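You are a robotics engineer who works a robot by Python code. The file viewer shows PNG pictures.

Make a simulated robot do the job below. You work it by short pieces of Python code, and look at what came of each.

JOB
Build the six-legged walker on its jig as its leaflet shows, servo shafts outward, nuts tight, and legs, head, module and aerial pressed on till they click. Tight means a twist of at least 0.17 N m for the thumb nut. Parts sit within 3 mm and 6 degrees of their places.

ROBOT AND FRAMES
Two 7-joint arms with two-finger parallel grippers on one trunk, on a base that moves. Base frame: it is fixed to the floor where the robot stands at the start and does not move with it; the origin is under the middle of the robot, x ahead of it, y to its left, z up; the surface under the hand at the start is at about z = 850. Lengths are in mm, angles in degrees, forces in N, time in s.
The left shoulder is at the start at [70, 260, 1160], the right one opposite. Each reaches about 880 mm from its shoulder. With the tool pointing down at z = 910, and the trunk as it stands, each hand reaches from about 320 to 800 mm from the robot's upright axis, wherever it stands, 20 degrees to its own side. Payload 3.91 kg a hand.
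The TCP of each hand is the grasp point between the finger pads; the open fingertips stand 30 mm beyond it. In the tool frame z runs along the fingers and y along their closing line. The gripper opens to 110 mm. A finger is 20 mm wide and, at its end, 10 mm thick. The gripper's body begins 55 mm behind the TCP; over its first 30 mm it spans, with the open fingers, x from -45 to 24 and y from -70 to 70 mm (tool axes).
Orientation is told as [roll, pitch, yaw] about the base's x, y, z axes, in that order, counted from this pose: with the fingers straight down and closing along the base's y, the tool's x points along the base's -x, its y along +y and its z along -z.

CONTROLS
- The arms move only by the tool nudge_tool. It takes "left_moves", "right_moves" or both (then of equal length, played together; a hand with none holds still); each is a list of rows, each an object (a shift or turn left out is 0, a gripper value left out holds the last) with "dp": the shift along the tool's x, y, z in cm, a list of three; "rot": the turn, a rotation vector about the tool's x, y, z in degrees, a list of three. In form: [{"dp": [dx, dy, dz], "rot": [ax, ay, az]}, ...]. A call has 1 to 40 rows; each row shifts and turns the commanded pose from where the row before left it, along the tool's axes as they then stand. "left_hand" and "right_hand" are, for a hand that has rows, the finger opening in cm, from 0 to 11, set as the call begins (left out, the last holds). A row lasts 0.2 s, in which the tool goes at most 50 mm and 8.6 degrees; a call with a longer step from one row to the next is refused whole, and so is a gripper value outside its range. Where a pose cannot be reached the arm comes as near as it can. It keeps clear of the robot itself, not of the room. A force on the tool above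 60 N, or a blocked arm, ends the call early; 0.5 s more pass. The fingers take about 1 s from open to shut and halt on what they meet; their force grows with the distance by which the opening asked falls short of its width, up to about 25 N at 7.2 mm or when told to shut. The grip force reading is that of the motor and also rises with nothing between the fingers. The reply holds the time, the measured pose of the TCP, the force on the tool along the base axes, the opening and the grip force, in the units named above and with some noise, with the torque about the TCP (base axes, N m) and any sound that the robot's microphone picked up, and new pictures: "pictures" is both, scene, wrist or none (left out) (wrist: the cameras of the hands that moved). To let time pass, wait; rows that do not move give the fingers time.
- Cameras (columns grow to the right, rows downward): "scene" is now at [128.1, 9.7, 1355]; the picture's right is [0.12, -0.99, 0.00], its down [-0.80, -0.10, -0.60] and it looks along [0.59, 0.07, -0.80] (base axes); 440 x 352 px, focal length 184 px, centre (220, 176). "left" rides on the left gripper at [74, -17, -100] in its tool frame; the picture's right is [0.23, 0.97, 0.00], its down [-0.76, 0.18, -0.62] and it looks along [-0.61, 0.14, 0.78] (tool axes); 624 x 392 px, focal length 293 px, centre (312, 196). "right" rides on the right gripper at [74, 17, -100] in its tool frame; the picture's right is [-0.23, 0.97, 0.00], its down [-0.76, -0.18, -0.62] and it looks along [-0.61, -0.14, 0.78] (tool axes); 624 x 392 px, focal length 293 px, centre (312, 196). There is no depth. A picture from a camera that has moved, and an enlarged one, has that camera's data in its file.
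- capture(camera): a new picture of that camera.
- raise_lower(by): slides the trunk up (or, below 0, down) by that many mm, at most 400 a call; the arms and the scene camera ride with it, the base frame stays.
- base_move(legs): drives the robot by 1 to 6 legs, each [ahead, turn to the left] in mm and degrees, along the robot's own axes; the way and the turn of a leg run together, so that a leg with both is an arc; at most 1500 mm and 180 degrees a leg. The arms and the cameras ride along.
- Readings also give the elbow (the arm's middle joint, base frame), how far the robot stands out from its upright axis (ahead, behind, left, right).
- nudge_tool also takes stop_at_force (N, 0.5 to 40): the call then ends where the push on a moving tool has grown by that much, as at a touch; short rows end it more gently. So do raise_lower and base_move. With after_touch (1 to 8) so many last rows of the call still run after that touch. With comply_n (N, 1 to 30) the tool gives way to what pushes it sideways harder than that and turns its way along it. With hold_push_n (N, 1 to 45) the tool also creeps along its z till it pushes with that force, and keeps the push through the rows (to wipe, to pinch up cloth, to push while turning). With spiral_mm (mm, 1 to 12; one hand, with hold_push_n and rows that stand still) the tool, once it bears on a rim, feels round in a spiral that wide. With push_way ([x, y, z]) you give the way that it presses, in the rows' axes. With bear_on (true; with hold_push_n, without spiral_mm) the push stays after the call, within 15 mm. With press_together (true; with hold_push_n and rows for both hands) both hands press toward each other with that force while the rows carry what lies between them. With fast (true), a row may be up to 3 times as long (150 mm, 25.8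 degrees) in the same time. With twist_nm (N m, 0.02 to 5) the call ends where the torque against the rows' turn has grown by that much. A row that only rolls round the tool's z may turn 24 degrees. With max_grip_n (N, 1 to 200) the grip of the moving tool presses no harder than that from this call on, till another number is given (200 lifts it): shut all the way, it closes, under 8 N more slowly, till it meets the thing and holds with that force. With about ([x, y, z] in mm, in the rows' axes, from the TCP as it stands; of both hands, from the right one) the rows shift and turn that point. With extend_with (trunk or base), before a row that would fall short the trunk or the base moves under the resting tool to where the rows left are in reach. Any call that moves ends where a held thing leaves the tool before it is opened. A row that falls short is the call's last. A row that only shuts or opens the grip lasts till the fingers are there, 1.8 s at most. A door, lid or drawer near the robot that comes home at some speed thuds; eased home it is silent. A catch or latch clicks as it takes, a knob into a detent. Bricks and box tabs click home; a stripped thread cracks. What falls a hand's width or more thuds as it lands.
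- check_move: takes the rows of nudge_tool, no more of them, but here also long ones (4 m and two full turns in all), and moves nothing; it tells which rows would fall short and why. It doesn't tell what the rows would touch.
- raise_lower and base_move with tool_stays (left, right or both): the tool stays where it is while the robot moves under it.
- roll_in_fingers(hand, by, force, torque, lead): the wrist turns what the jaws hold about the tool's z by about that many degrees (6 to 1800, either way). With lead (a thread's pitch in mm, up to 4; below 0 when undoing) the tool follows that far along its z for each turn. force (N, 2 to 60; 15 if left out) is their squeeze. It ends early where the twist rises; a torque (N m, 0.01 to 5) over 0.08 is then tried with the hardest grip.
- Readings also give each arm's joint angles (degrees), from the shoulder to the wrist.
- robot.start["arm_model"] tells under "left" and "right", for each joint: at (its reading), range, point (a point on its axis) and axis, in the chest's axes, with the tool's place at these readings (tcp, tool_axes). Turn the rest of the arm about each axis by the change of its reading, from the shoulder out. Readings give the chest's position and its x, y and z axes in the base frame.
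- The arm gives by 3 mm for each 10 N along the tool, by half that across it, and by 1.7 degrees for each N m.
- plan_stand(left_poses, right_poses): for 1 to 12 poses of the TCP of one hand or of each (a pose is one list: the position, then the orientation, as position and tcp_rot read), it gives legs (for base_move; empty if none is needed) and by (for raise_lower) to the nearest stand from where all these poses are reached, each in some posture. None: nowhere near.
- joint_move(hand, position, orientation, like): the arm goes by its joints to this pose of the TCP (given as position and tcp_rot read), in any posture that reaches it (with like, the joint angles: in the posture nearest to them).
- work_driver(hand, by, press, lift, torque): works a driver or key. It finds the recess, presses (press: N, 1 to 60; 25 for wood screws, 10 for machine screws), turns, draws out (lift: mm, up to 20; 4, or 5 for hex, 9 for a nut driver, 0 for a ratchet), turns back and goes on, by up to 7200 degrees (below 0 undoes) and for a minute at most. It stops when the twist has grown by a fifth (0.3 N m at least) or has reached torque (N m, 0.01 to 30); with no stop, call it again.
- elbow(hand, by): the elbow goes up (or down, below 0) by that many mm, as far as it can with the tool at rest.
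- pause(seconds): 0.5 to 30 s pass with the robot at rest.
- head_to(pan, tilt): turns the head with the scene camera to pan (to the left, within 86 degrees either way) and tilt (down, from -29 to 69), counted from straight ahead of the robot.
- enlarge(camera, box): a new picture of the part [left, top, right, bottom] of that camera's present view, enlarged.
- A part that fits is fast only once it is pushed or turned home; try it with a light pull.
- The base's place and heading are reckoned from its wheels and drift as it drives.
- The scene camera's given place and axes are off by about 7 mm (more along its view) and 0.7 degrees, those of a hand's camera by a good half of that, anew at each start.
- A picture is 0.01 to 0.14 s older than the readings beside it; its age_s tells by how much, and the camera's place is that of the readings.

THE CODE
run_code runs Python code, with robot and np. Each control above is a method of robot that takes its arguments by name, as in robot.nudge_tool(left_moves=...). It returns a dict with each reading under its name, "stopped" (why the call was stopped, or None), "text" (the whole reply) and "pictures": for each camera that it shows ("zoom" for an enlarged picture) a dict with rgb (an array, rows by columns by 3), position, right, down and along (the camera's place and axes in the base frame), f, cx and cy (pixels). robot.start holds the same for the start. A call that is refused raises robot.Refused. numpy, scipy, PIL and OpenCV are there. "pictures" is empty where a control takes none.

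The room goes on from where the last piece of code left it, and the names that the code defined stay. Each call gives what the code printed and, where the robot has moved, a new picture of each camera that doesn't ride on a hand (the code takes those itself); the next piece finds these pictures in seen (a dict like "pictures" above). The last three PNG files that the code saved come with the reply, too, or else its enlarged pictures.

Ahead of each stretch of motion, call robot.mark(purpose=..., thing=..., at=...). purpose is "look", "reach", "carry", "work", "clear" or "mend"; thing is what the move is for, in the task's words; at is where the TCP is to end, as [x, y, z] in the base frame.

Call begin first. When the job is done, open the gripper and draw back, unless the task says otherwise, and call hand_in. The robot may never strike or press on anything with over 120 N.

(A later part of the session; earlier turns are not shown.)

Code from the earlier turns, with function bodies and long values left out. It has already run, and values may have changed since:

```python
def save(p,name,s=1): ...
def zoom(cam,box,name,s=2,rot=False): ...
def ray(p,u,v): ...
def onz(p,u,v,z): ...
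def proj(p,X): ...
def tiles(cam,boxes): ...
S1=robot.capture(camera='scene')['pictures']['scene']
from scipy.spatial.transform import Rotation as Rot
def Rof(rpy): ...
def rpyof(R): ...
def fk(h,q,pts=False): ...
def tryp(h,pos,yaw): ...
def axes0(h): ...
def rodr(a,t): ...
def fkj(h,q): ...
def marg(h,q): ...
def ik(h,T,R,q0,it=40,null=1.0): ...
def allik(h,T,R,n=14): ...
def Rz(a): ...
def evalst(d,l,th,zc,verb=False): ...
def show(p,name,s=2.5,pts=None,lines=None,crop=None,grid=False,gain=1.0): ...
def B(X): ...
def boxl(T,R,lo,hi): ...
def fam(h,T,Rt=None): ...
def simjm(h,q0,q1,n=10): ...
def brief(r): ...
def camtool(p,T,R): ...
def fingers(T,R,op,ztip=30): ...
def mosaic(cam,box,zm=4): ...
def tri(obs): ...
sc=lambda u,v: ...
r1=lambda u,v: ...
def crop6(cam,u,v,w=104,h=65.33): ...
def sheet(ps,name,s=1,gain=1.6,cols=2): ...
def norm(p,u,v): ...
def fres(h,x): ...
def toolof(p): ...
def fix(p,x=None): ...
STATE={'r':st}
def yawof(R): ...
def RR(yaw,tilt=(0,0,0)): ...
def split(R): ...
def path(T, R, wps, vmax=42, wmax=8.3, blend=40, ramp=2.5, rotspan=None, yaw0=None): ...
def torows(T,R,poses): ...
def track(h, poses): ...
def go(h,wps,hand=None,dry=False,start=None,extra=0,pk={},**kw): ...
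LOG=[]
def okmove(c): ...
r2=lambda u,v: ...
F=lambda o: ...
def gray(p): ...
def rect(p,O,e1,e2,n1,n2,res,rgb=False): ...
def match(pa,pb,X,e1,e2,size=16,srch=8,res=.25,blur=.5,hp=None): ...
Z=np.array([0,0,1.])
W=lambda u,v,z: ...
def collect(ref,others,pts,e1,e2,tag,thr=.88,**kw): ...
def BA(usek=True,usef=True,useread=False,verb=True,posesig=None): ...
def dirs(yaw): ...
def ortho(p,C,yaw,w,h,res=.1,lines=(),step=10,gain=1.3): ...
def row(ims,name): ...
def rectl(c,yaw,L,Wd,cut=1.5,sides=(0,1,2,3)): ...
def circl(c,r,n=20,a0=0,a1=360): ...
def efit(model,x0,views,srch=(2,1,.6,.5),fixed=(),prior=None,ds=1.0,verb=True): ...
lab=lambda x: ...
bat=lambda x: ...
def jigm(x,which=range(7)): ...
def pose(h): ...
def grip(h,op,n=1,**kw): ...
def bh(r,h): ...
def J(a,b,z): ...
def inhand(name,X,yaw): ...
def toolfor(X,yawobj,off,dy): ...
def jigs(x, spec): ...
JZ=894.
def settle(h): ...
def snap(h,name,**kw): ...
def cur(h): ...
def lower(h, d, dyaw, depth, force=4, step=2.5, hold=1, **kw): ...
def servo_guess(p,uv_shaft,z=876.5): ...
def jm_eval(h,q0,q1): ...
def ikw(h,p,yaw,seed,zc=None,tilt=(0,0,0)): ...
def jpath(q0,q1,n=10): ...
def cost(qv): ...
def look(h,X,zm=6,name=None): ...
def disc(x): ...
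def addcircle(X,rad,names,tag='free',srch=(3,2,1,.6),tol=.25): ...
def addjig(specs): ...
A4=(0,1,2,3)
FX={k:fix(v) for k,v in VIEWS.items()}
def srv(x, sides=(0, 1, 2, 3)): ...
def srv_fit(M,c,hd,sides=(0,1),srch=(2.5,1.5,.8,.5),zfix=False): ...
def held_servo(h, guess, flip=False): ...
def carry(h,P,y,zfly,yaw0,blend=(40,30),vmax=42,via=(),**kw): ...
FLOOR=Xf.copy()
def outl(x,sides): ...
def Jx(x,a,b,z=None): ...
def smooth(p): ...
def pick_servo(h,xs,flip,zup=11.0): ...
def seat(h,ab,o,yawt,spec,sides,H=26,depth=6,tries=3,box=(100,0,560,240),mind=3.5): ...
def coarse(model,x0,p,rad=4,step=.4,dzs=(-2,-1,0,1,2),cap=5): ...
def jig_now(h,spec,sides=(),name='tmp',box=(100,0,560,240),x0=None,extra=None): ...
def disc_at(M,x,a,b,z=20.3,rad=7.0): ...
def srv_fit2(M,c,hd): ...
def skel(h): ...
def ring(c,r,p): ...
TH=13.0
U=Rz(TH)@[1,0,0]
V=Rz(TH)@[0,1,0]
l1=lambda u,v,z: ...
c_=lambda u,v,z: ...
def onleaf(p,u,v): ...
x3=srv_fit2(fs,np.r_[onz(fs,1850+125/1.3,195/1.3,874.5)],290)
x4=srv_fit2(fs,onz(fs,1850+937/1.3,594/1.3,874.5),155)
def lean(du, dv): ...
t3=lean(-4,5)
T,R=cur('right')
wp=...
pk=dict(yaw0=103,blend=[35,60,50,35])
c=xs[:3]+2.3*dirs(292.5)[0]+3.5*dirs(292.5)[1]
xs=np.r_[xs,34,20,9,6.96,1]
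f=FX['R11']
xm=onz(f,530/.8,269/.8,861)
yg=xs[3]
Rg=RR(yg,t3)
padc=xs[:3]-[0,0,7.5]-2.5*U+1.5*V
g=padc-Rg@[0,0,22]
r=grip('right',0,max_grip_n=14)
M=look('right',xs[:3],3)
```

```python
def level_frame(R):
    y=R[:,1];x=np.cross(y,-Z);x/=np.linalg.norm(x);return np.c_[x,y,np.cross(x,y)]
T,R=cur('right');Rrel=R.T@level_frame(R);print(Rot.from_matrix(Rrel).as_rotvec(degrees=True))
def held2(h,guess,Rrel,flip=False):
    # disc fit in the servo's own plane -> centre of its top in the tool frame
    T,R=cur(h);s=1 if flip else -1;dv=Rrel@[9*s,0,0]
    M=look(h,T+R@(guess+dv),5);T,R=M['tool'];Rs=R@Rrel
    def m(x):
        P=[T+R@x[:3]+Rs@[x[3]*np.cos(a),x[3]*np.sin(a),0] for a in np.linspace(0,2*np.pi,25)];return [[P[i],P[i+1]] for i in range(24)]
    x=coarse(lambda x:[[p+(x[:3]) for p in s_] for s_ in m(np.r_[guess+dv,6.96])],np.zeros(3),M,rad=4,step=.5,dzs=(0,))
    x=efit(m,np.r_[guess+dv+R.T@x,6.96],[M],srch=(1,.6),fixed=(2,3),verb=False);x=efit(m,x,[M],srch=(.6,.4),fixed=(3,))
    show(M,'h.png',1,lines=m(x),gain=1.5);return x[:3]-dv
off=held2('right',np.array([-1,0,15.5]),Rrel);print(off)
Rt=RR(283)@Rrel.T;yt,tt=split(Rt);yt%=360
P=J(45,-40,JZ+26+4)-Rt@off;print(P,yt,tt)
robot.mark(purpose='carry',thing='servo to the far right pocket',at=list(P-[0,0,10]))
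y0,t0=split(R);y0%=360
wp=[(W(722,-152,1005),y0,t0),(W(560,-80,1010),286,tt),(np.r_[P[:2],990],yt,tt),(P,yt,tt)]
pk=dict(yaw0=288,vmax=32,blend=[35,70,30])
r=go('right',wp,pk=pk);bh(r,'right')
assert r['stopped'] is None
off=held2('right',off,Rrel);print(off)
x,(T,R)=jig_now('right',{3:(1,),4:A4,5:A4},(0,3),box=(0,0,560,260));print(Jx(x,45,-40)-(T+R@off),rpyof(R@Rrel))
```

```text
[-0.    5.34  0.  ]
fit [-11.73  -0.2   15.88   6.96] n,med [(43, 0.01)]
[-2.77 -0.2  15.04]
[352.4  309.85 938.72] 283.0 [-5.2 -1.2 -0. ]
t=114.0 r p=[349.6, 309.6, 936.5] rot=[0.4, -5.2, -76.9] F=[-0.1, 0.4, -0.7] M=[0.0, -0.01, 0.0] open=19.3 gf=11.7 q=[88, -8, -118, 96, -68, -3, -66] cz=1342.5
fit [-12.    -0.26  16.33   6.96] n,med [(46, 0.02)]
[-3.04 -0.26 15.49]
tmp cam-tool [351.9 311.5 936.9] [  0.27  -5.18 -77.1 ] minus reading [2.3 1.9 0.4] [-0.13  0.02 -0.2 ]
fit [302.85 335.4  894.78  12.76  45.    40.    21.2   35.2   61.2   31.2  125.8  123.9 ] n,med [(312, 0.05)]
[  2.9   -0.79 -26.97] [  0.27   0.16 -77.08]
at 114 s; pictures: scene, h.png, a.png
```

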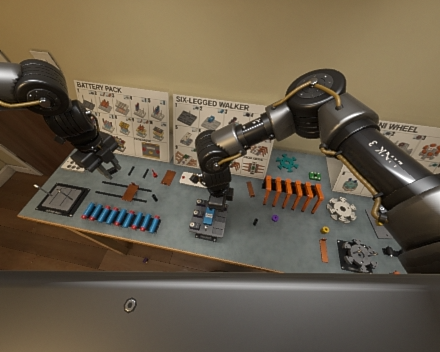

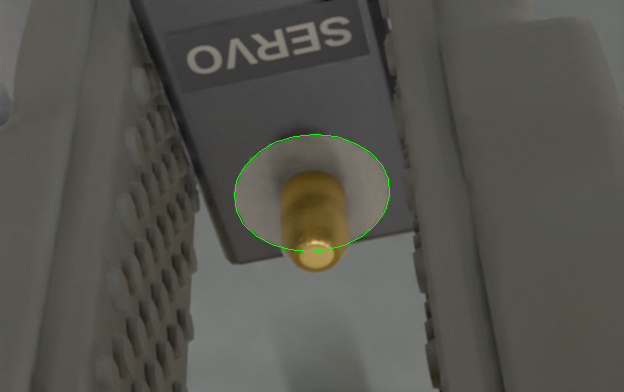

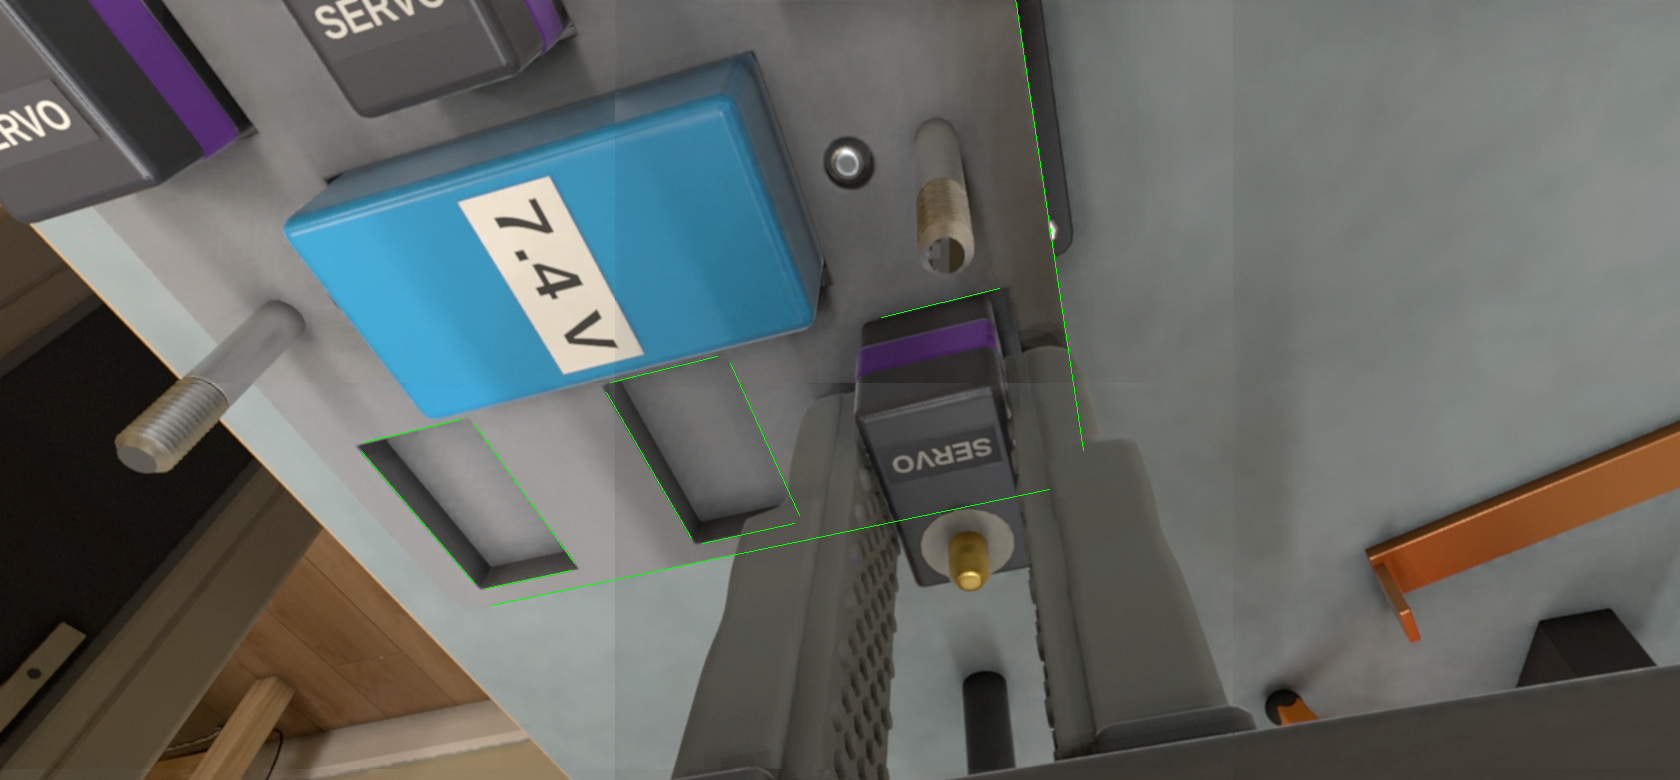

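```python
off=np.array([-2.9,-0.23,15.3])
print(seat('right',(45,-40),off,283,{3:(1,),4:A4,5:A4},(0,3),box=(0,0,560,240),mind=2.5))
```

```text
tmp cam-tool [351.9 311.5 936.9] [  0.27  -5.18 -77.1 ] minus reading [2.3 1.9 0.4] [-0.13  0.02 -0.2 ]
fit [302.85 335.4  894.79  12.76  45.    40.    21.2   35.2   61.2   31.2  125.8  123.9 ] n,med [(315, 0.05)]
offset [ 2.92 -0.95] dyaw -0.14 gap 1.14
t=115.5 r p=[354.3, 307.7, 936.6] rot=[0.3, -5.3, -77.0] F=[0.9, -0.5, 0.8] M=[-0.07, 0.03, 0.05] open=19.3 gf=11.7 q=[88, -8, -118, 96, -67, -3, -66] cz=1342.5 stopped in row 5 (right hand): the force on the tool changed by as much as was asked; the commanded pose now lies on the row's line, as far along as the tool got
tmp cam-tool [354.6 308.4 937.3] [  0.31  -5.41 -77.11] minus reading [0.3 0.7 0.7] [ 0.01 -0.11 -0.11]
fit [301.87 333.76 895.41  12.82  45.    40.    21.2   35.2   61.2   31.2  125.8  123.9 ] n,med [(329, 0.06)]
offset [-0.79  0.58] dyaw -0.07 gap 0.96
t=117.5 r p=[351.8, 309.5, 930.6] rot=[0.4, -5.3, -76.9] F=[0.1, -0.5, 0.6] M=[-0.04, 0.01, -0.01] open=19.3 gf=12.4 q=[87, -8, -119, 95, -67, -4, -66] cz=1342.5 stopped in row 6 (right hand): the force on the tool changed by as much as was asked; the commanded pose now lies on the row's line, as far along as the tool got
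tmp cam-tool [353.6 309.8 929.8] [  0.29  -5.29 -76.96] minus reading [ 1.8  0.3 -0.8] [-0.11  0.01 -0.06]
fit [302.24 333.87 894.96  12.89  45.    40.    21.2   35.2   61.2   31.2  125.8  123.9 ] n,med [(304, 0.05)]
offset [ 0.57 -0.66] dyaw -0.15 gap -6.17
True
at 118 s; pictures: scene, a.png
```

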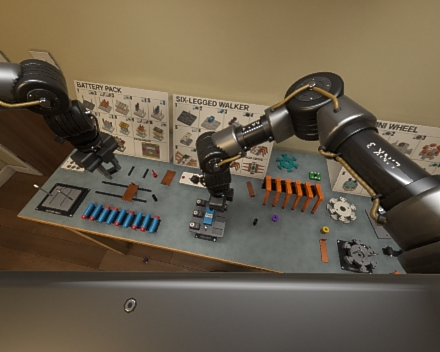

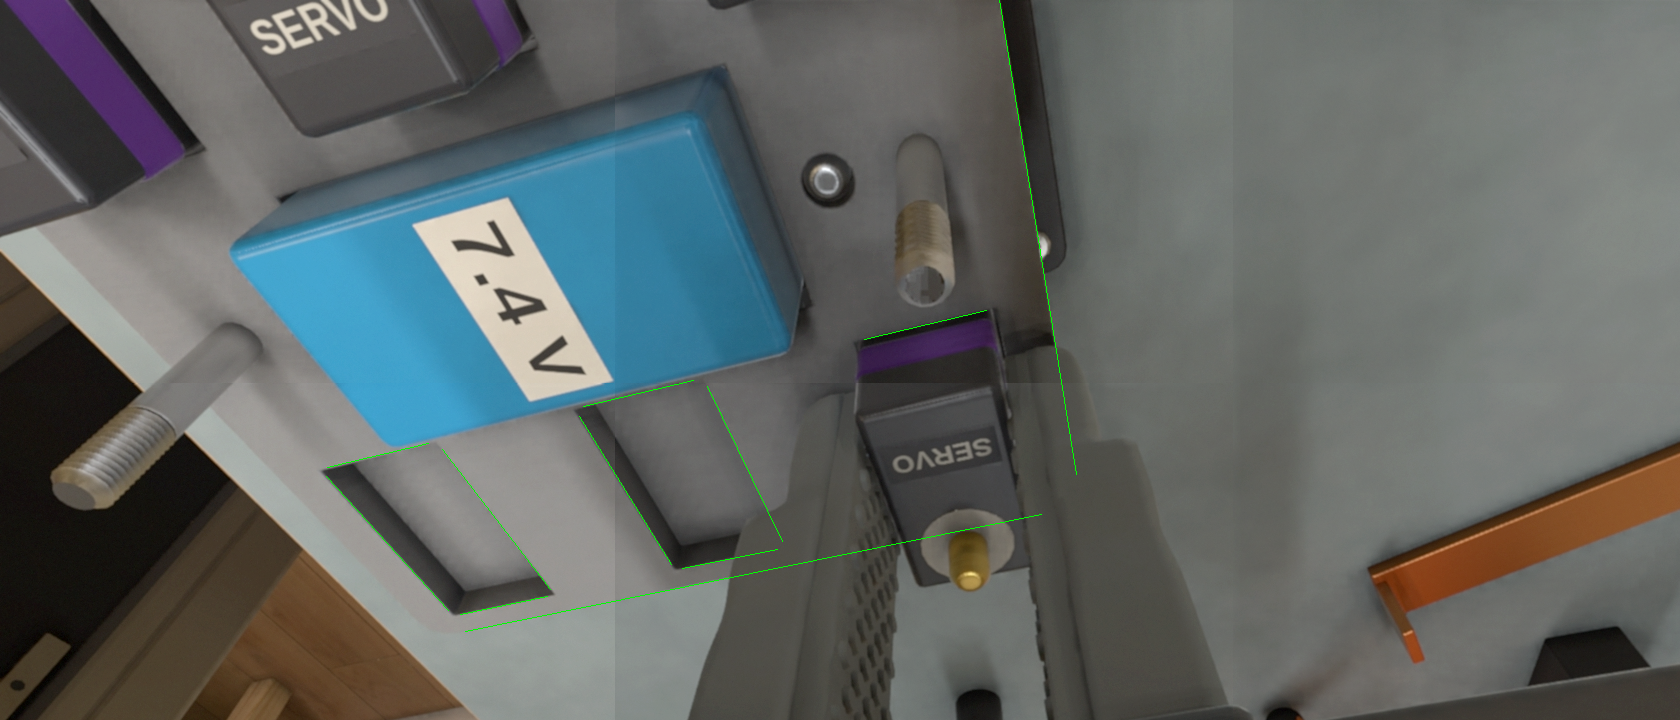

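```python
robot.mark(purpose='clear',thing='servo in the far right pocket',at=list(J(45,-40,990)))
r=grip('right',32);bh(r,'right')
robot.mark(purpose='reach',thing='servo in front of the right leaflet',at=[x4[0],x4[1],888])
T,R=cur('right');y0,t0=split(R);y0%=360
wp=[(np.r_[T[:2],1000],y0,t0),(W(470,-100,1010),222),(W(545,-470,1000),156),(np.r_[x4[:2],950],153.5)]
pk=dict(yaw0=283,blend=[35,80,35])
go('right',wp,dry=True,pk=pk)
r=go('right',wp,hand=35,pk=pk);bh(r,'right')
M=snap('right','R12',box=(0,0,624,260));show(M,'b.png',.8,gain=1.2)
M=look('right',x4[:3],5,'R12z');xs=srv_fit2(M,x4[:3],153.5);print(B(xs[:3]))
```

```text
t=118.0 r p=[351.9, 309.9, 930.4] rot=[0.4, -5.3, -76.9] F=[0.6, 0.6, 0.2] M=[-0.01, 0.03, 0.03] open=32.1 gf=0.1 q=[87, -8, -119, 95, -67, -4, -66] cz=1342.5
22 rows; ik err 0.0 end [  84.   68. -120.   50.  -60.   20.  -51.] minmarg [ 67.  15.  21.  17.  14.  95. 106.]
every row is in reach
t=122.8 r p=[658.0, -358.2, 950.3] rot=[0.2, -0.1, 153.7] F=[0.2, -0.1, -0.3] M=[0.02, 0.02, -0.01] open=35.5 gf=0.0 q=[85, 66, -124, 48, -58, 22, -50] cz=1347.3
R12 cam-tool [ 660.6 -358.2  949.9] [  0.31  -0.12 153.67] minus reading [ 2.6 -0.  -0.4] [ 0.11 -0.02 -0.03]
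servo [ 660.04 -358.38  874.5   153.5 ]
[ 562.5  -497.67  874.5 ]
at 123 s; pictures: scene, b.png, a.png
```

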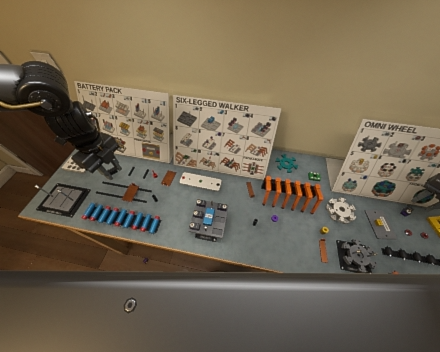

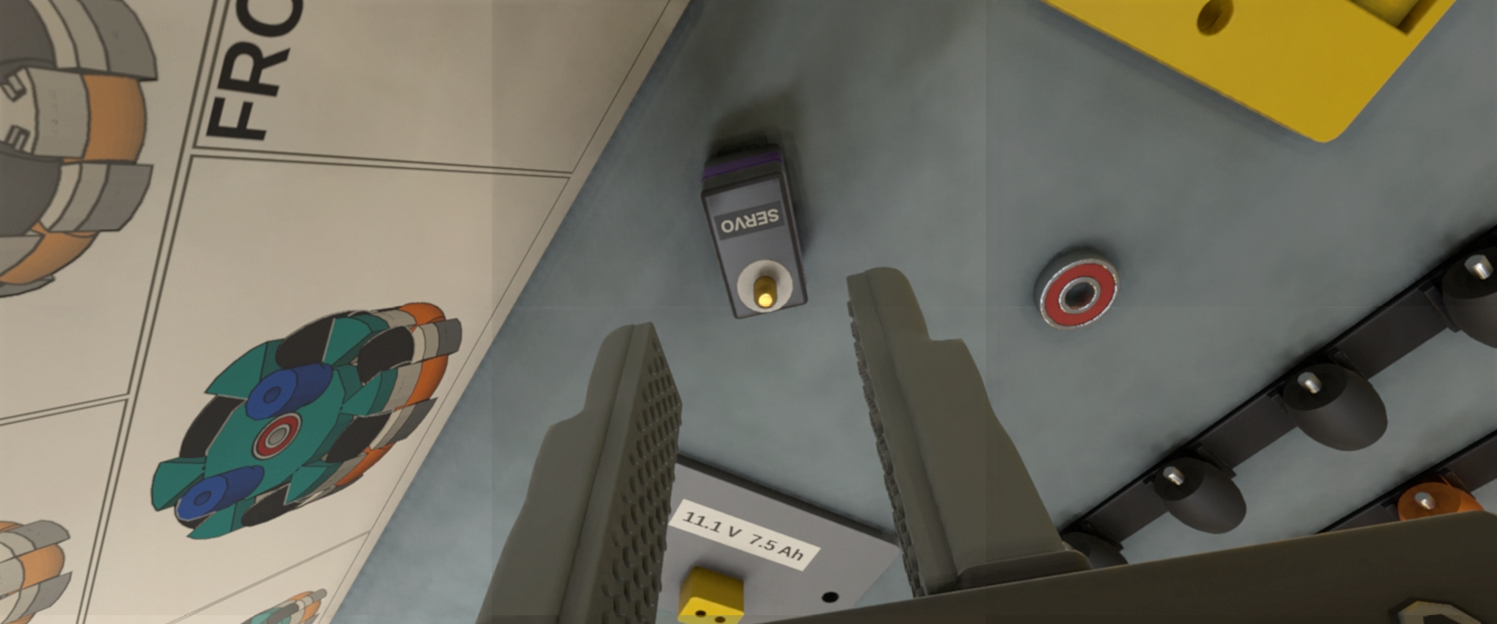

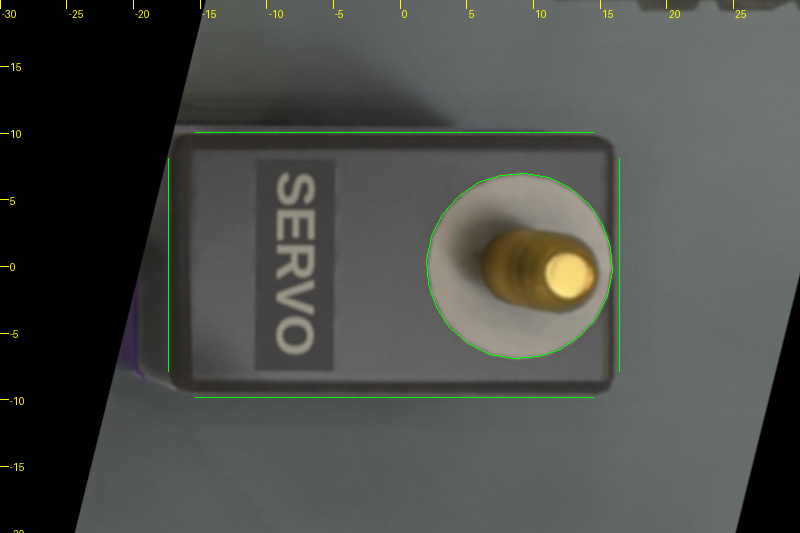

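```python
off=pick_servo('right',xs,False,13.5)
P,y=toolfor(J(0,-40,JZ+26+6)+[1.5,0,0],283,off,0)
robot.mark(purpose='carry',thing='servo to the middle right pocket',at=list(P-[0,0,12]))
T,R=cur('right')
wp=[(np.r_[T[:2],985]-8*U,155),(W(440,-100,1000),226),(np.r_[P[:2],985],283),(P,283)]
pk=dict(yaw0=153,vmax=34,blend=[35,80,25])
r=go('right',wp,pk=pk);bh(r,'right')
assert r['stopped'] is None
o2=held2('right',off,np.eye(3));print(o2)
x,(T,R)=jig_now('right',{3:(1,2),4:(1,),5:A4},(0,2,3),box=(0,0,624,240));print(Jx(x,0,-40)-(T+R@o2))
```

```text
t=124.5 r p=[655.6, -359.1, 888.9] rot=[-0.1, 0.2, 153.2] F=[-0.2, -0.3, 0.7] M=[0.03, -0.06, 0.02] open=35.5 gf=0.1 q=[72, 62, -122, 41, -49, 27, -47] cz=1347.3
t=125.9 r p=[656.0, -358.8, 888.8] rot=[-0.1, 0.2, 153.2] F=[0.2, 0.8, 0.4] M=[-0.02, -0.01, -0.02] open=19.4 gf=12.5 q=[72, 62, -122, 41, -49, 27, -47] cz=1347.3
fit [ 652.   -353.29  874.37    6.96] n,med [(46, 0.03)]
in hand [ 1.22 -0.26 13.95]
t=131.9 r p=[304.2, 292.2, 941.5] rot=[0.1, 0.2, -76.7] F=[0.6, 0.4, -0.5] M=[0.05, 0.01, -0.04] open=19.2 gf=14.8 q=[87, -6, -117, 109, -66, -11, -56] cz=1340.3
fit [-7.64 -0.27 13.91  6.96] n,med [(46, 0.03)]
[ 1.36 -0.27 13.91]
tmp cam-tool [305.4 291.4 941. ] [  0.11   0.31 -76.69] minus reading [ 1.2 -0.8 -0.5] [0.01 0.11 0.01]
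fit [302.07 333.83 894.94  13.11  45.    40.    21.2   35.2   61.2   31.2  125.8  123.9 ] n,med [(311, 0.08)]
[  6.36   2.08 -32.12]
at 132 s; pictures: scene, h.png, a.png
```

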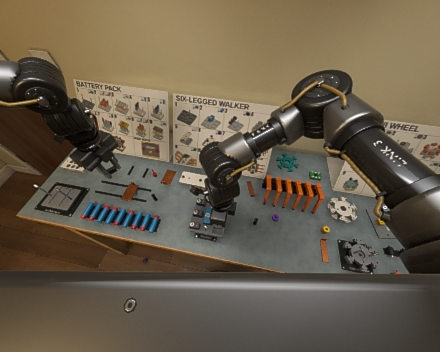

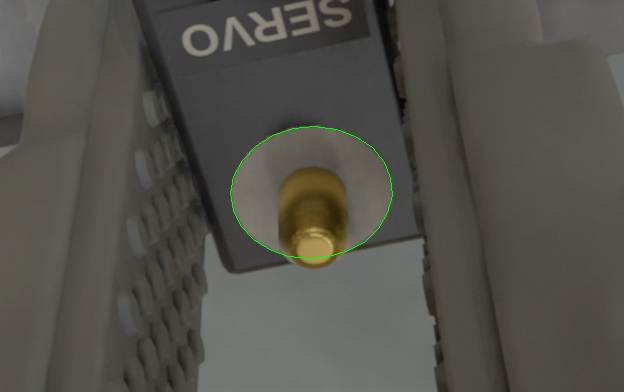

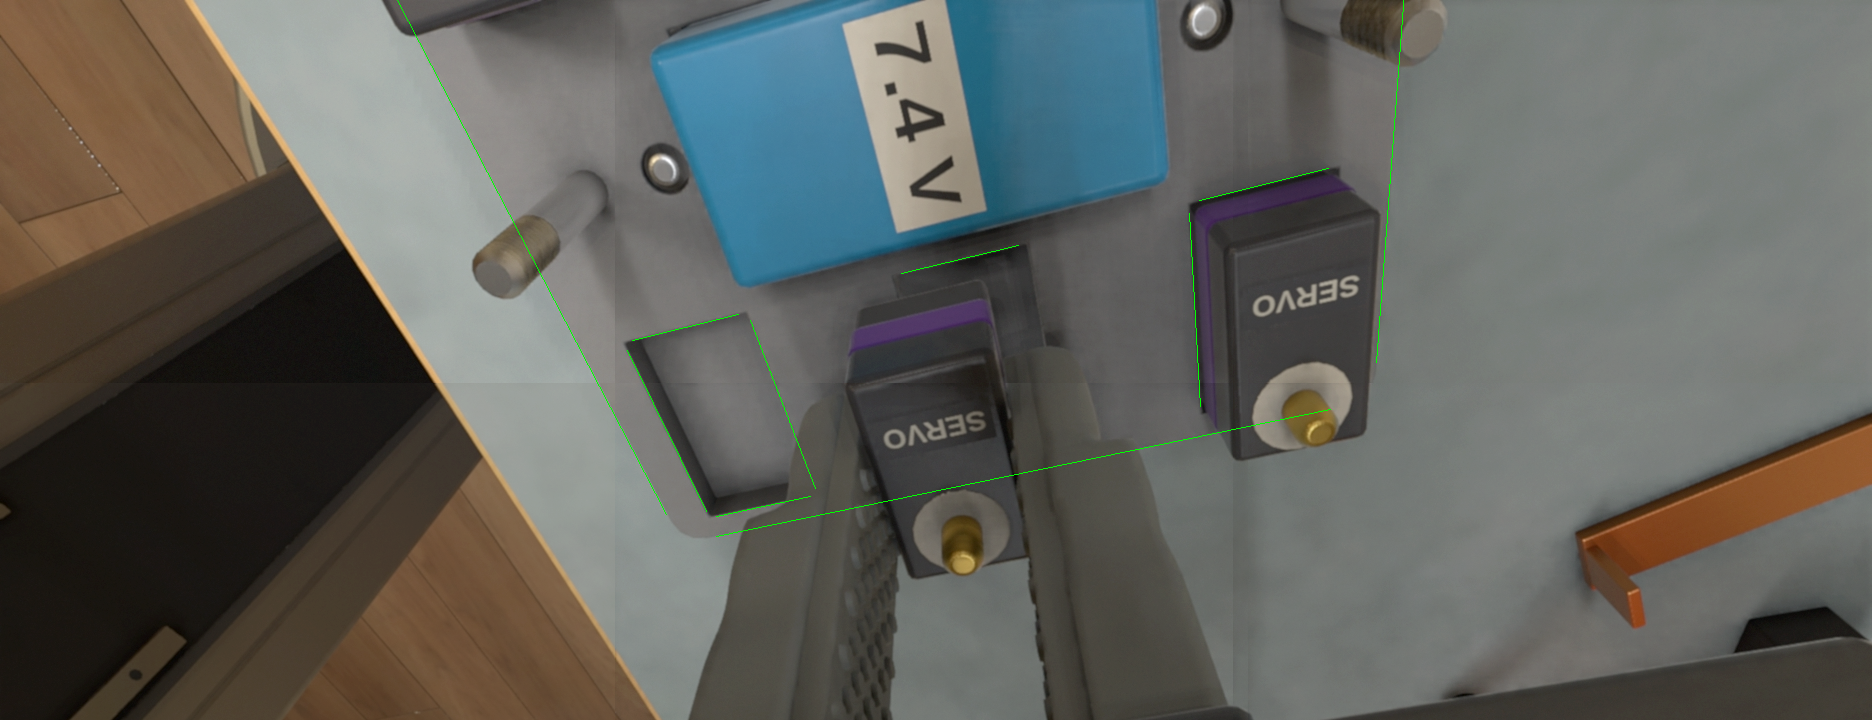

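```python
CMDR={'right':RR(283.45,(0.05,.15,0)),'left':cur('left')[1]}
def after(h,r,Rend):
    STATE['r']=r;LOG.append(r);Ra=Rof(r[h+'_tcp_rot'])
    if 'now the measured one' in r['text']: CMDR[h]=Ra;return
    e=Rot.from_matrix(Ra@Rend.T).as_rotvec()
    CMDR[h]=Ra if np.linalg.norm(e)>.025 else Rot.from_rotvec(.2*e).as_matrix()@Rend
def go(h,wps,hand=None,dry=False,extra=0,pk={},anyway=False,**kw):
    T=cur(h)[0];R=CMDR[h]
    poses=path(T,R,wps,**pk);rows=torows(T,R,poses)+[{'dp':[0,0,0]}]*extra
    c=robot.check_move(**{h+'_moves':rows})
    if dry: print(len(rows),'rows;',track(h,poses));print(c['text']);return c
    if not okmove(c) and not anyway: print('NOT RUN',c['text']);raise RuntimeError('short')
    if hand is not None: kw[h+'_hand']=hand/10
    r=robot.nudge_tool(**{h+'_moves':rows},**kw);after(h,r,poses[-1][1]);return r
def shrink(d):
    d=np.array(d[:2],float);n=np.linalg.norm(d);return d*max(.6,1-.4/max(n,1e-6))
def lower(h,d,dyaw,depth,force=4,step=2.5,hold=1,**kw):
    T=np.zeros(3);R=CMDR[h];R2=Rz(dyaw)@R;T2=T+np.r_[shrink(d),0];n=int(np.ceil(depth/step))
    poses=[(T2-[0,0,.3],R2)]*hold+[(T2-[0,0,depth*(i+1)/n],R2) for i in range(n)]
    r=robot.nudge_tool(**{h+'_moves':torows(T,R,poses)},stop_at_force=force,**kw);after(h,r,R2);bh(r,h);return r
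def shift(h,d,dyaw=0,n=2,**kw):
    R=CMDR[h];poses=[(np.array(d)*(i+1)/n,Rz(dyaw*(i+1)/n)@R) for i in range(n)]
    r=robot.nudge_tool(**{h+'_moves':torows(np.zeros(3),R,poses)},**kw);after(h,r,poses[-1][1]);bh(r,h);return r
off=(o2+off)/2;d=Jx(x,0,-40)-(T+R@off)
shift('right',[d[0],d[1],-3.5])
print(seat('right',(0,-40),off,283,{3:(1,2),4:(1,),5:(0,1,2)},(0,2,3),box=(0,0,624,240),mind=2.5))
```

```text
t=132.7 r p=[310.9, 292.3, 936.9] rot=[0.1, 0.2, -76.8] F=[0.3, 0.0, 0.3] M=[-0.01, 0.0, -0.02] open=19.2 gf=14.8 q=[87, -6, -117, 108, -65, -11, -58] cz=1340.3
tmp cam-tool [313.7 292.1 937.2] [  0.16   0.3  -76.86] minus reading [ 2.8 -0.2  0.3] [ 0.06  0.1  -0.06]
fit [303.11 333.44 894.48  13.08  45.    40.    21.2   35.2   61.2   31.2  125.8  123.9 ] n,med [(316, 0.07)]
offset [-1.02  1.06] dyaw -0.05 gap 2.76
t=134.8 r p=[310.5, 293.0, 928.5] rot=[0.1, 0.2, -76.8] F=[-1.2, 0.9, 1.3] M=[-0.02, 0.0, 0.0] open=19.2 gf=14.6 q=[86, -6, -118, 106, -65, -12, -59] cz=1340.3 stopped in row 7 (right hand): the force on the tool changed by as much as was asked; the commanded pose now lies on the row's line, as far along as the tool got
tmp cam-tool [312.5 292.3 928.8] [  0.1    0.15 -76.81] minus reading [ 2.  -0.7  0.3] [ 0.   -0.05 -0.01]
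fit [302.59 332.96 895.38  13.05  45.    40.    21.2   35.2   61.2   31.2  125.8  123.9 ] n,med [(309, 0.07)]
offset [-0.38  0.49] dyaw -0.14 gap -6.53
True
at 135 s; pictures: scene, a.png
```

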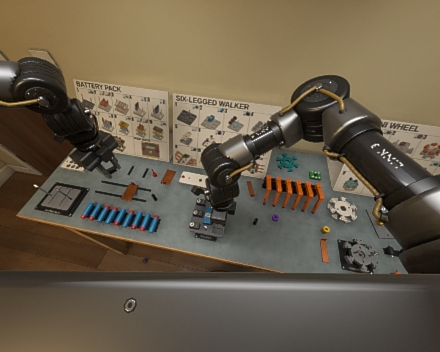

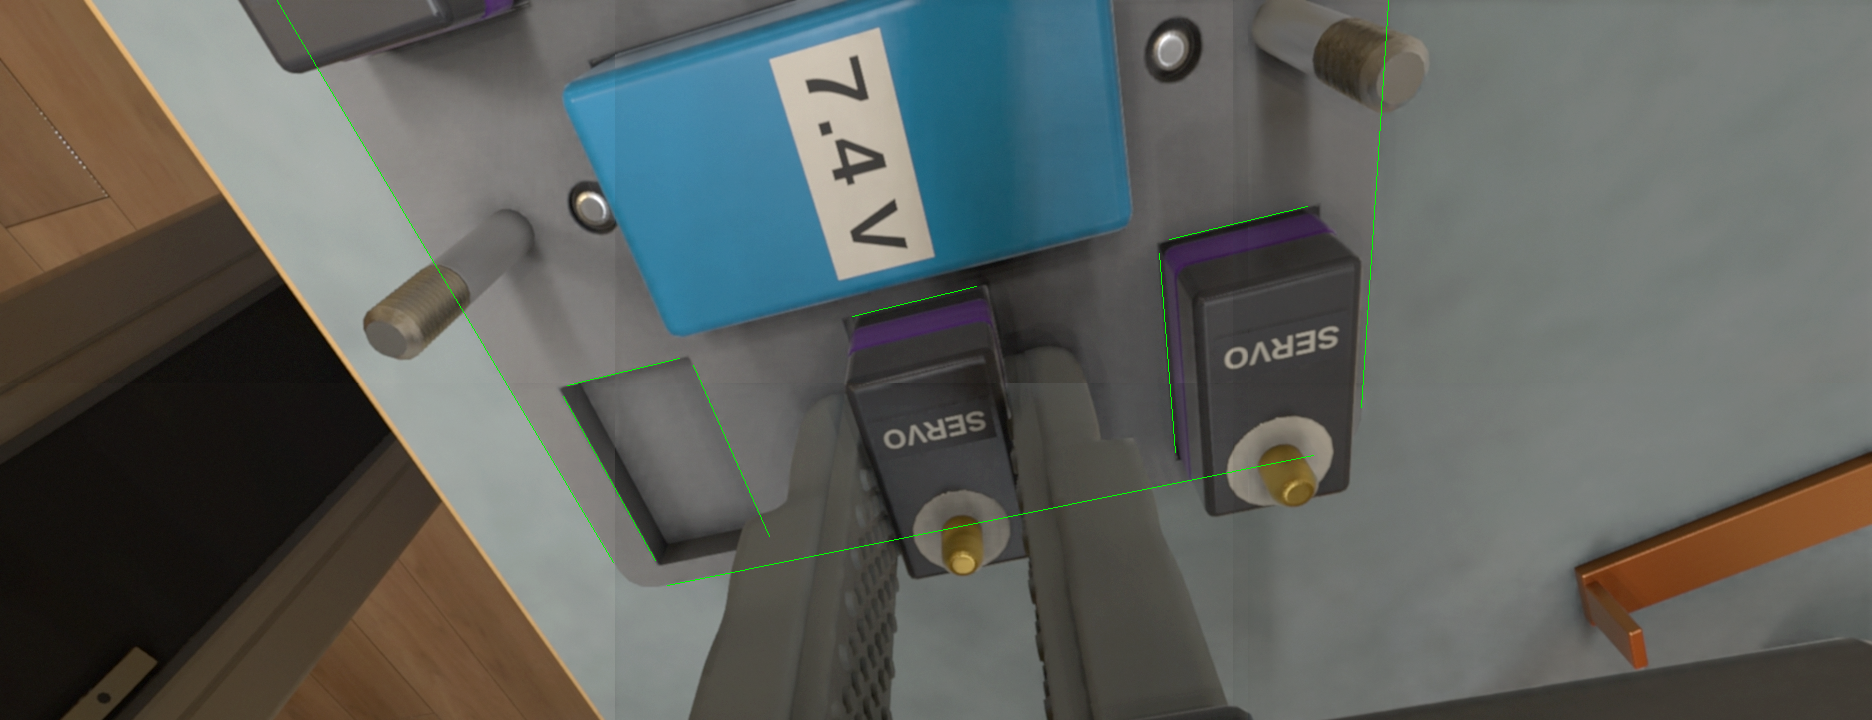

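```python
robot.mark(purpose='clear',thing='servo in the middle right pocket',at=list(J(0,-40,1020)))
r=grip('right',31);bh(r,'right')
T,R=cur('right')
r=go('right',[(np.r_[T[:2],985],283),(np.r_[T[:2],1030]-15*U,262)],pk=dict(yaw0=283,blend=20));bh(r,'right')
SJ=look('scene',J(0,0,900),6,'SJ');show(SJ,'a.png',2)
robot.mark(purpose='mend',thing='dropped servo: check the floor on the way',at=list(T))
r=robot.head_to(pan=86,tilt=52);STATE['r']=r
SL=fix(mosaic('scene',(0,0,440,352),2.5))
pathc=[W(12-322*s,147+278*s,0) for s in(0,.5,1)]
show(SL,'b.png',1.1,lines=[[c+284*np.array([np.cos(a),np.sin(a),0]) for a in np.linspace(0,2*np.pi,40)] for c in pathc],gain=1.3)
print([ [B(onz(SL,u,v,0)).round() for u,v in[(0,200),(0,500),(0,870)]]])
```

```text
t=135.3 r p=[310.6, 293.3, 928.3] rot=[0.1, 0.2, -76.8] F=[0.1, -0.5, 0.7] M=[-0.02, -0.01, -0.02] open=31.4 gf=0.2 q=[86, -6, -118, 106, -65, -12, -59] cz=1340.3
t=137.1 r p=[296.8, 290.8, 1029.9] rot=[0.1, 0.1, -98.1] F=[0.6, -0.3, 0.4] M=[0.0, 0.03, -0.02] open=31.4 gf=0.0 q=[98, -6, -109, 118, -69, -2, -26] cz=1340.1
[[array([-4163.,  3025.,     0.]), array([-2126.,   859.,     0.]), array([-1252.,   -70.,     0.])]]
at 139 s; pictures: scene, a.png, b.png
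```

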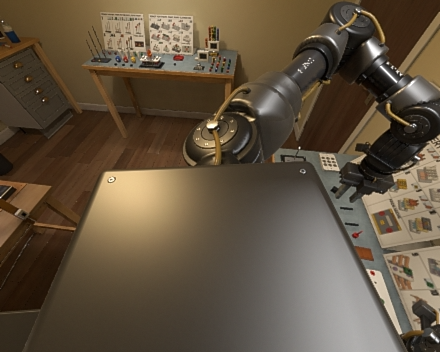

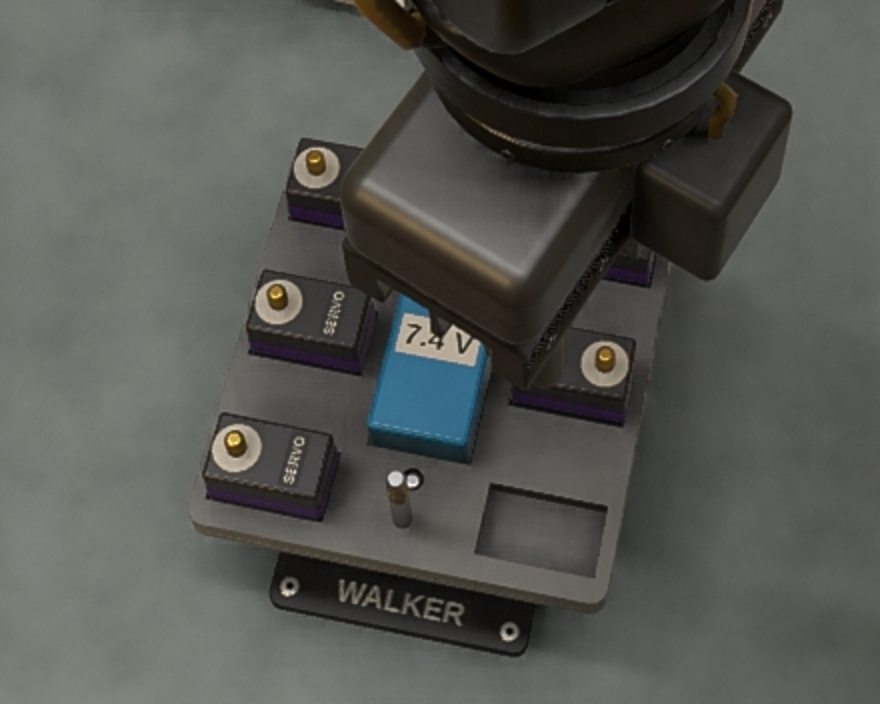

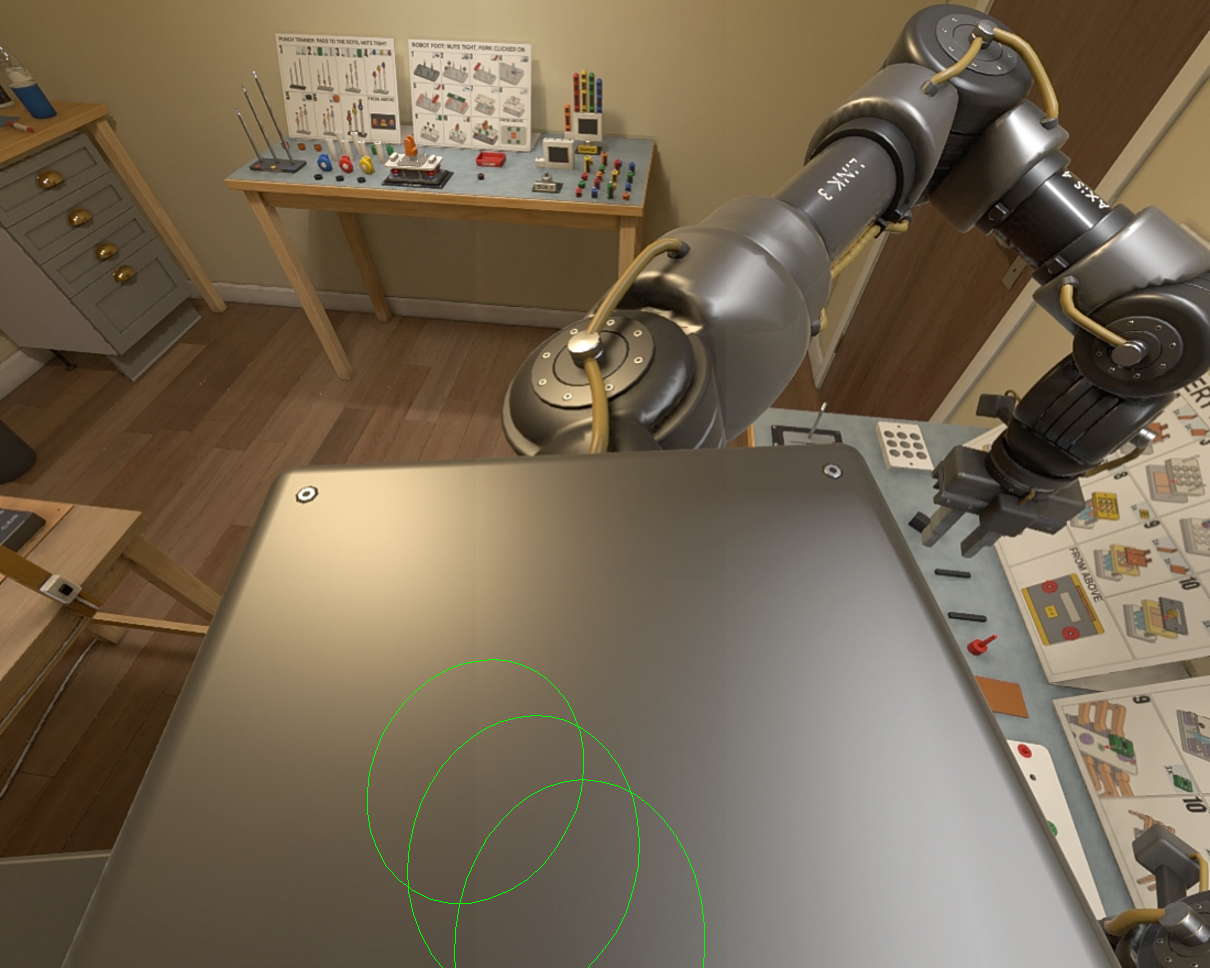

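```python
for z in(700,750,850,900):
    print(z,[B(onz(SL,u/1.1,v/1.1,z)).round()[:2].tolist() for u,v in[(141,513),(0,690),(0,496),(208,630),(95,618)]])
show(SL,'a.png',3,crop=(0,400,330,880),gain=1.4)
show(S1,'b.png',6,crop=(0,130,110,290),gain=1.6)
S1['cam']='scene';f=fix(S1)
print('S1 leg foot',B(onz(f,42,207,0)).round())
```

```text
700 [[-933.0, 684.0], [-922.0, 345.0], [-1242.0, 686.0], [-658.0, 477.0], [-862.0, 473.0]]
750 [[-874.0, 657.0], [-864.0, 338.0], [-1165.0, 659.0], [-616.0, 463.0], [-808.0, 458.0]]
850 [[-757.0, 603.0], [-748.0, 324.0], [-1011.0, 604.0], [-531.0, 433.0], [-699.0, 429.0]]
900 [[-698.0, 576.0], [-690.0, 317.0], [-934.0, 577.0], [-489.0, 418.0], [-645.0, 415.0]]
S1 leg foot [ -73. 1878.    0.]
at 139 s; pictures: a.png, b.png
```

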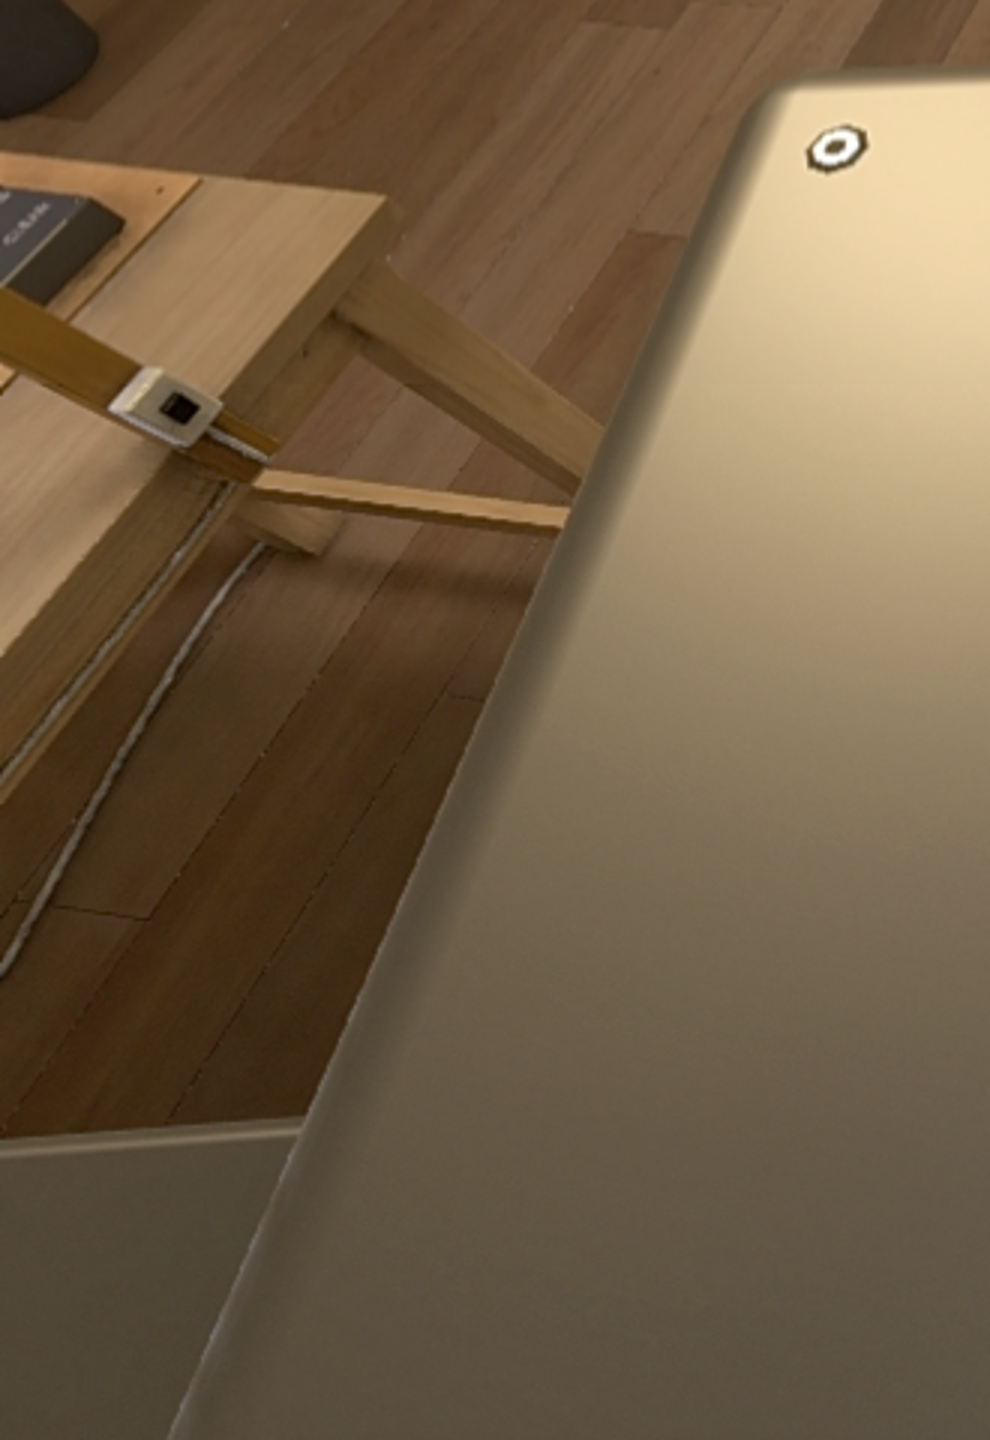

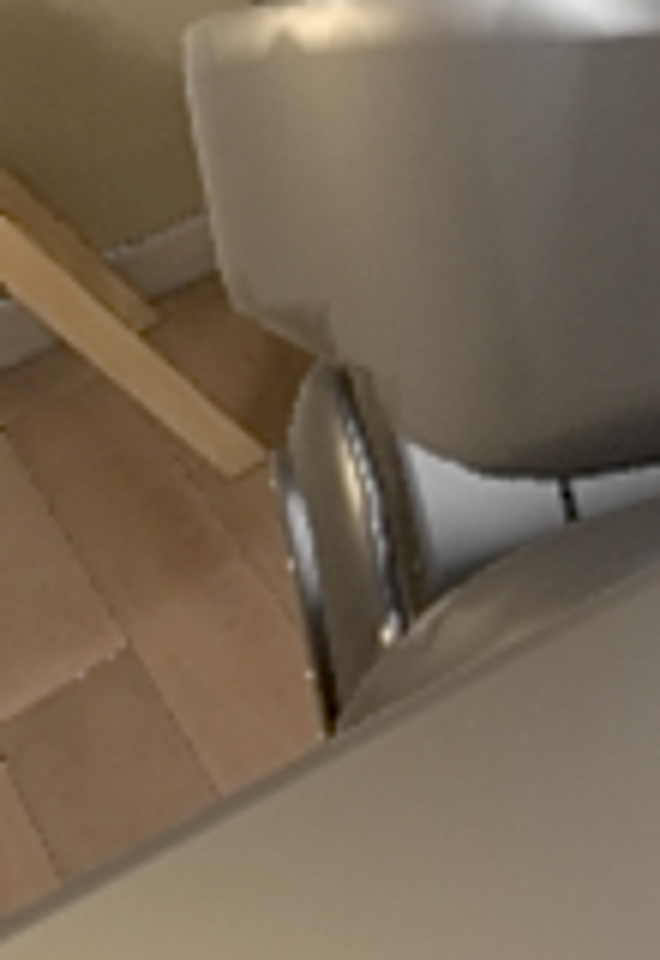

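```python
M=fix(mosaic('left',(0,0,330,260),3))
show(M,'a.png',1.2,lines=[[c+284*np.array([np.cos(a),np.sin(a),0]) for a in np.linspace(0,2*np.pi,40)] for c in pathc[1:]],pts=[FLOOR],gain=1.5)
def Rfrom(zd,yd):
    z=np.array(zd,float);z/=np.linalg.norm(z);y=np.array(yd,float);y-=z*(y@z);y/=np.linalg.norm(y);return np.c_[np.cross(y,z),y,z]
def floor_R(hd,th):
    # hd: direction from the servo's top to its bottom (deg); camera on the upper side
    d=dirs(hd)[0];z=d*np.sin(np.radians(th))-Z*np.cos(np.radians(th));x=d*np.cos(np.radians(th))+Z*np.sin(np.radians(th));return np.c_[x,np.cross(z,x),z]
r=STATE['r'];qR=np.array(r['right_joint angles']);qLn=np.array(r['left_joint angles'])
for bu,bv,ps in[(-310,425,45),(-320,440,35),(-300,400,50),(-320,480,30)]:
    c=W(bu,bv,0);C=Rz(ps+TH);out=[]
    for h,q in(('right',qR),('left',qLn)):
        T,R,_,P=fkj(h,q);out.append([int(B(C@p+c)[0]) for p in(P[1],P[3],P[5],T,T+R@[90,0,-110])])
    print((bu,bv,ps),'u of shoulder,elbow,wrist,tcp,cam',out)
    Rf=floor_R(87,55)
    for zc in(500,560):
      for back in(0,100):
        tcp=FLOOR*[1,1,0]+[0,0,10]-Rf@[0,0,28+back]
        q,e,P=ik('right',C.T@(tcp-c-[0,0,zc]),C.T@Rf,qR,60,2);print('   ',zc,back,q.round(),round(e,1),'elbow',B(C@P[3]+c+[0,0,zc]).round())
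```

```text
(-310, 425, 45) u of shoulder,elbow,wrist,tcp,cam [[-76, 137, -68, -67, -88], [-444, -452, -231, -231, -263]]
    500 0 [  54.   35. -100.   83.    6.  -24. -104.] 0.0 elbow [245. 338. 305.]
    500 100 [  53.   49.  -98.  106.    7.  -33. -108.] 0.0 elbow [264. 252. 336.]
    560 0 [  49.   30. -100.   70.   11.  -17. -106.] 0.0 elbow [218. 355. 330.]
    560 100 [  48.   45. -100.   96.   13.  -27. -112.] 0.0 elbow [247. 266. 363.]
(-320, 440, 35) u of shoulder,elbow,wrist,tcp,cam [[-113, 150, -38, -38, -43], [-411, -354, -141, -141, -158]]
    500 0 [  57.   24. -100.   73.    1.  -17. -105.] 0.0 elbow [202. 332. 299.]
    500 100 [  58.   39.  -98.   98.   -1.  -27. -107.] 0.0 elbow [225. 241. 330.]
    560 0 [  51.   19. -100.   59.    5.  -10. -107.] 0.0 elbow [171. 354. 324.]
    560 100 [  52.   35. -100.   88.    6.  -22. -111.] 0.0 elbow [207. 254. 356.]
(-300, 400, 50) u of shoulder,elbow,wrist,tcp,cam [[-55, 130, -80, -80, -108], [-454, -494, -272, -272, -312]]
    500 0 [  53.   38. -100.   85.    9.  -28. -103.] 0.0 elbow [266. 343. 306.]
    500 100 [  52.   52.  -99.  108.   11.  -36. -108.] 0.0 elbow [287. 261. 338.]
    560 0 [  48.   33. -100.   73.   13.  -21. -104.] 0.0 elbow [238. 358. 331.]
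    560 100 [  47.   47. -100.   98.   17.  -31. -111.] 0.0 elbow [269. 274. 365.]
(-320, 480, 30) u of shoulder,elbow,wrist,tcp,cam [[-129, 157, -21, -21, -18], [-389, -300, -93, -93, -102]]
    500 0 [  57.   23. -100.   74.   -0.  -15. -108.] 0.0 elbow [189. 332. 297.]
    500 100 [  58.   39.  -98.   98.   -2.  -24. -109.] 0.0 elbow [206. 239. 329.]
    560 0 [  51.   18. -101.   60.    4.   -8. -110.] 0.0 elbow [160. 355. 323.]
    560 100 [  53.   35. -100.   88.    4.  -19. -113.] 0.0 elbow [189. 253. 356.]
at 139 s; pictures: a.png
```

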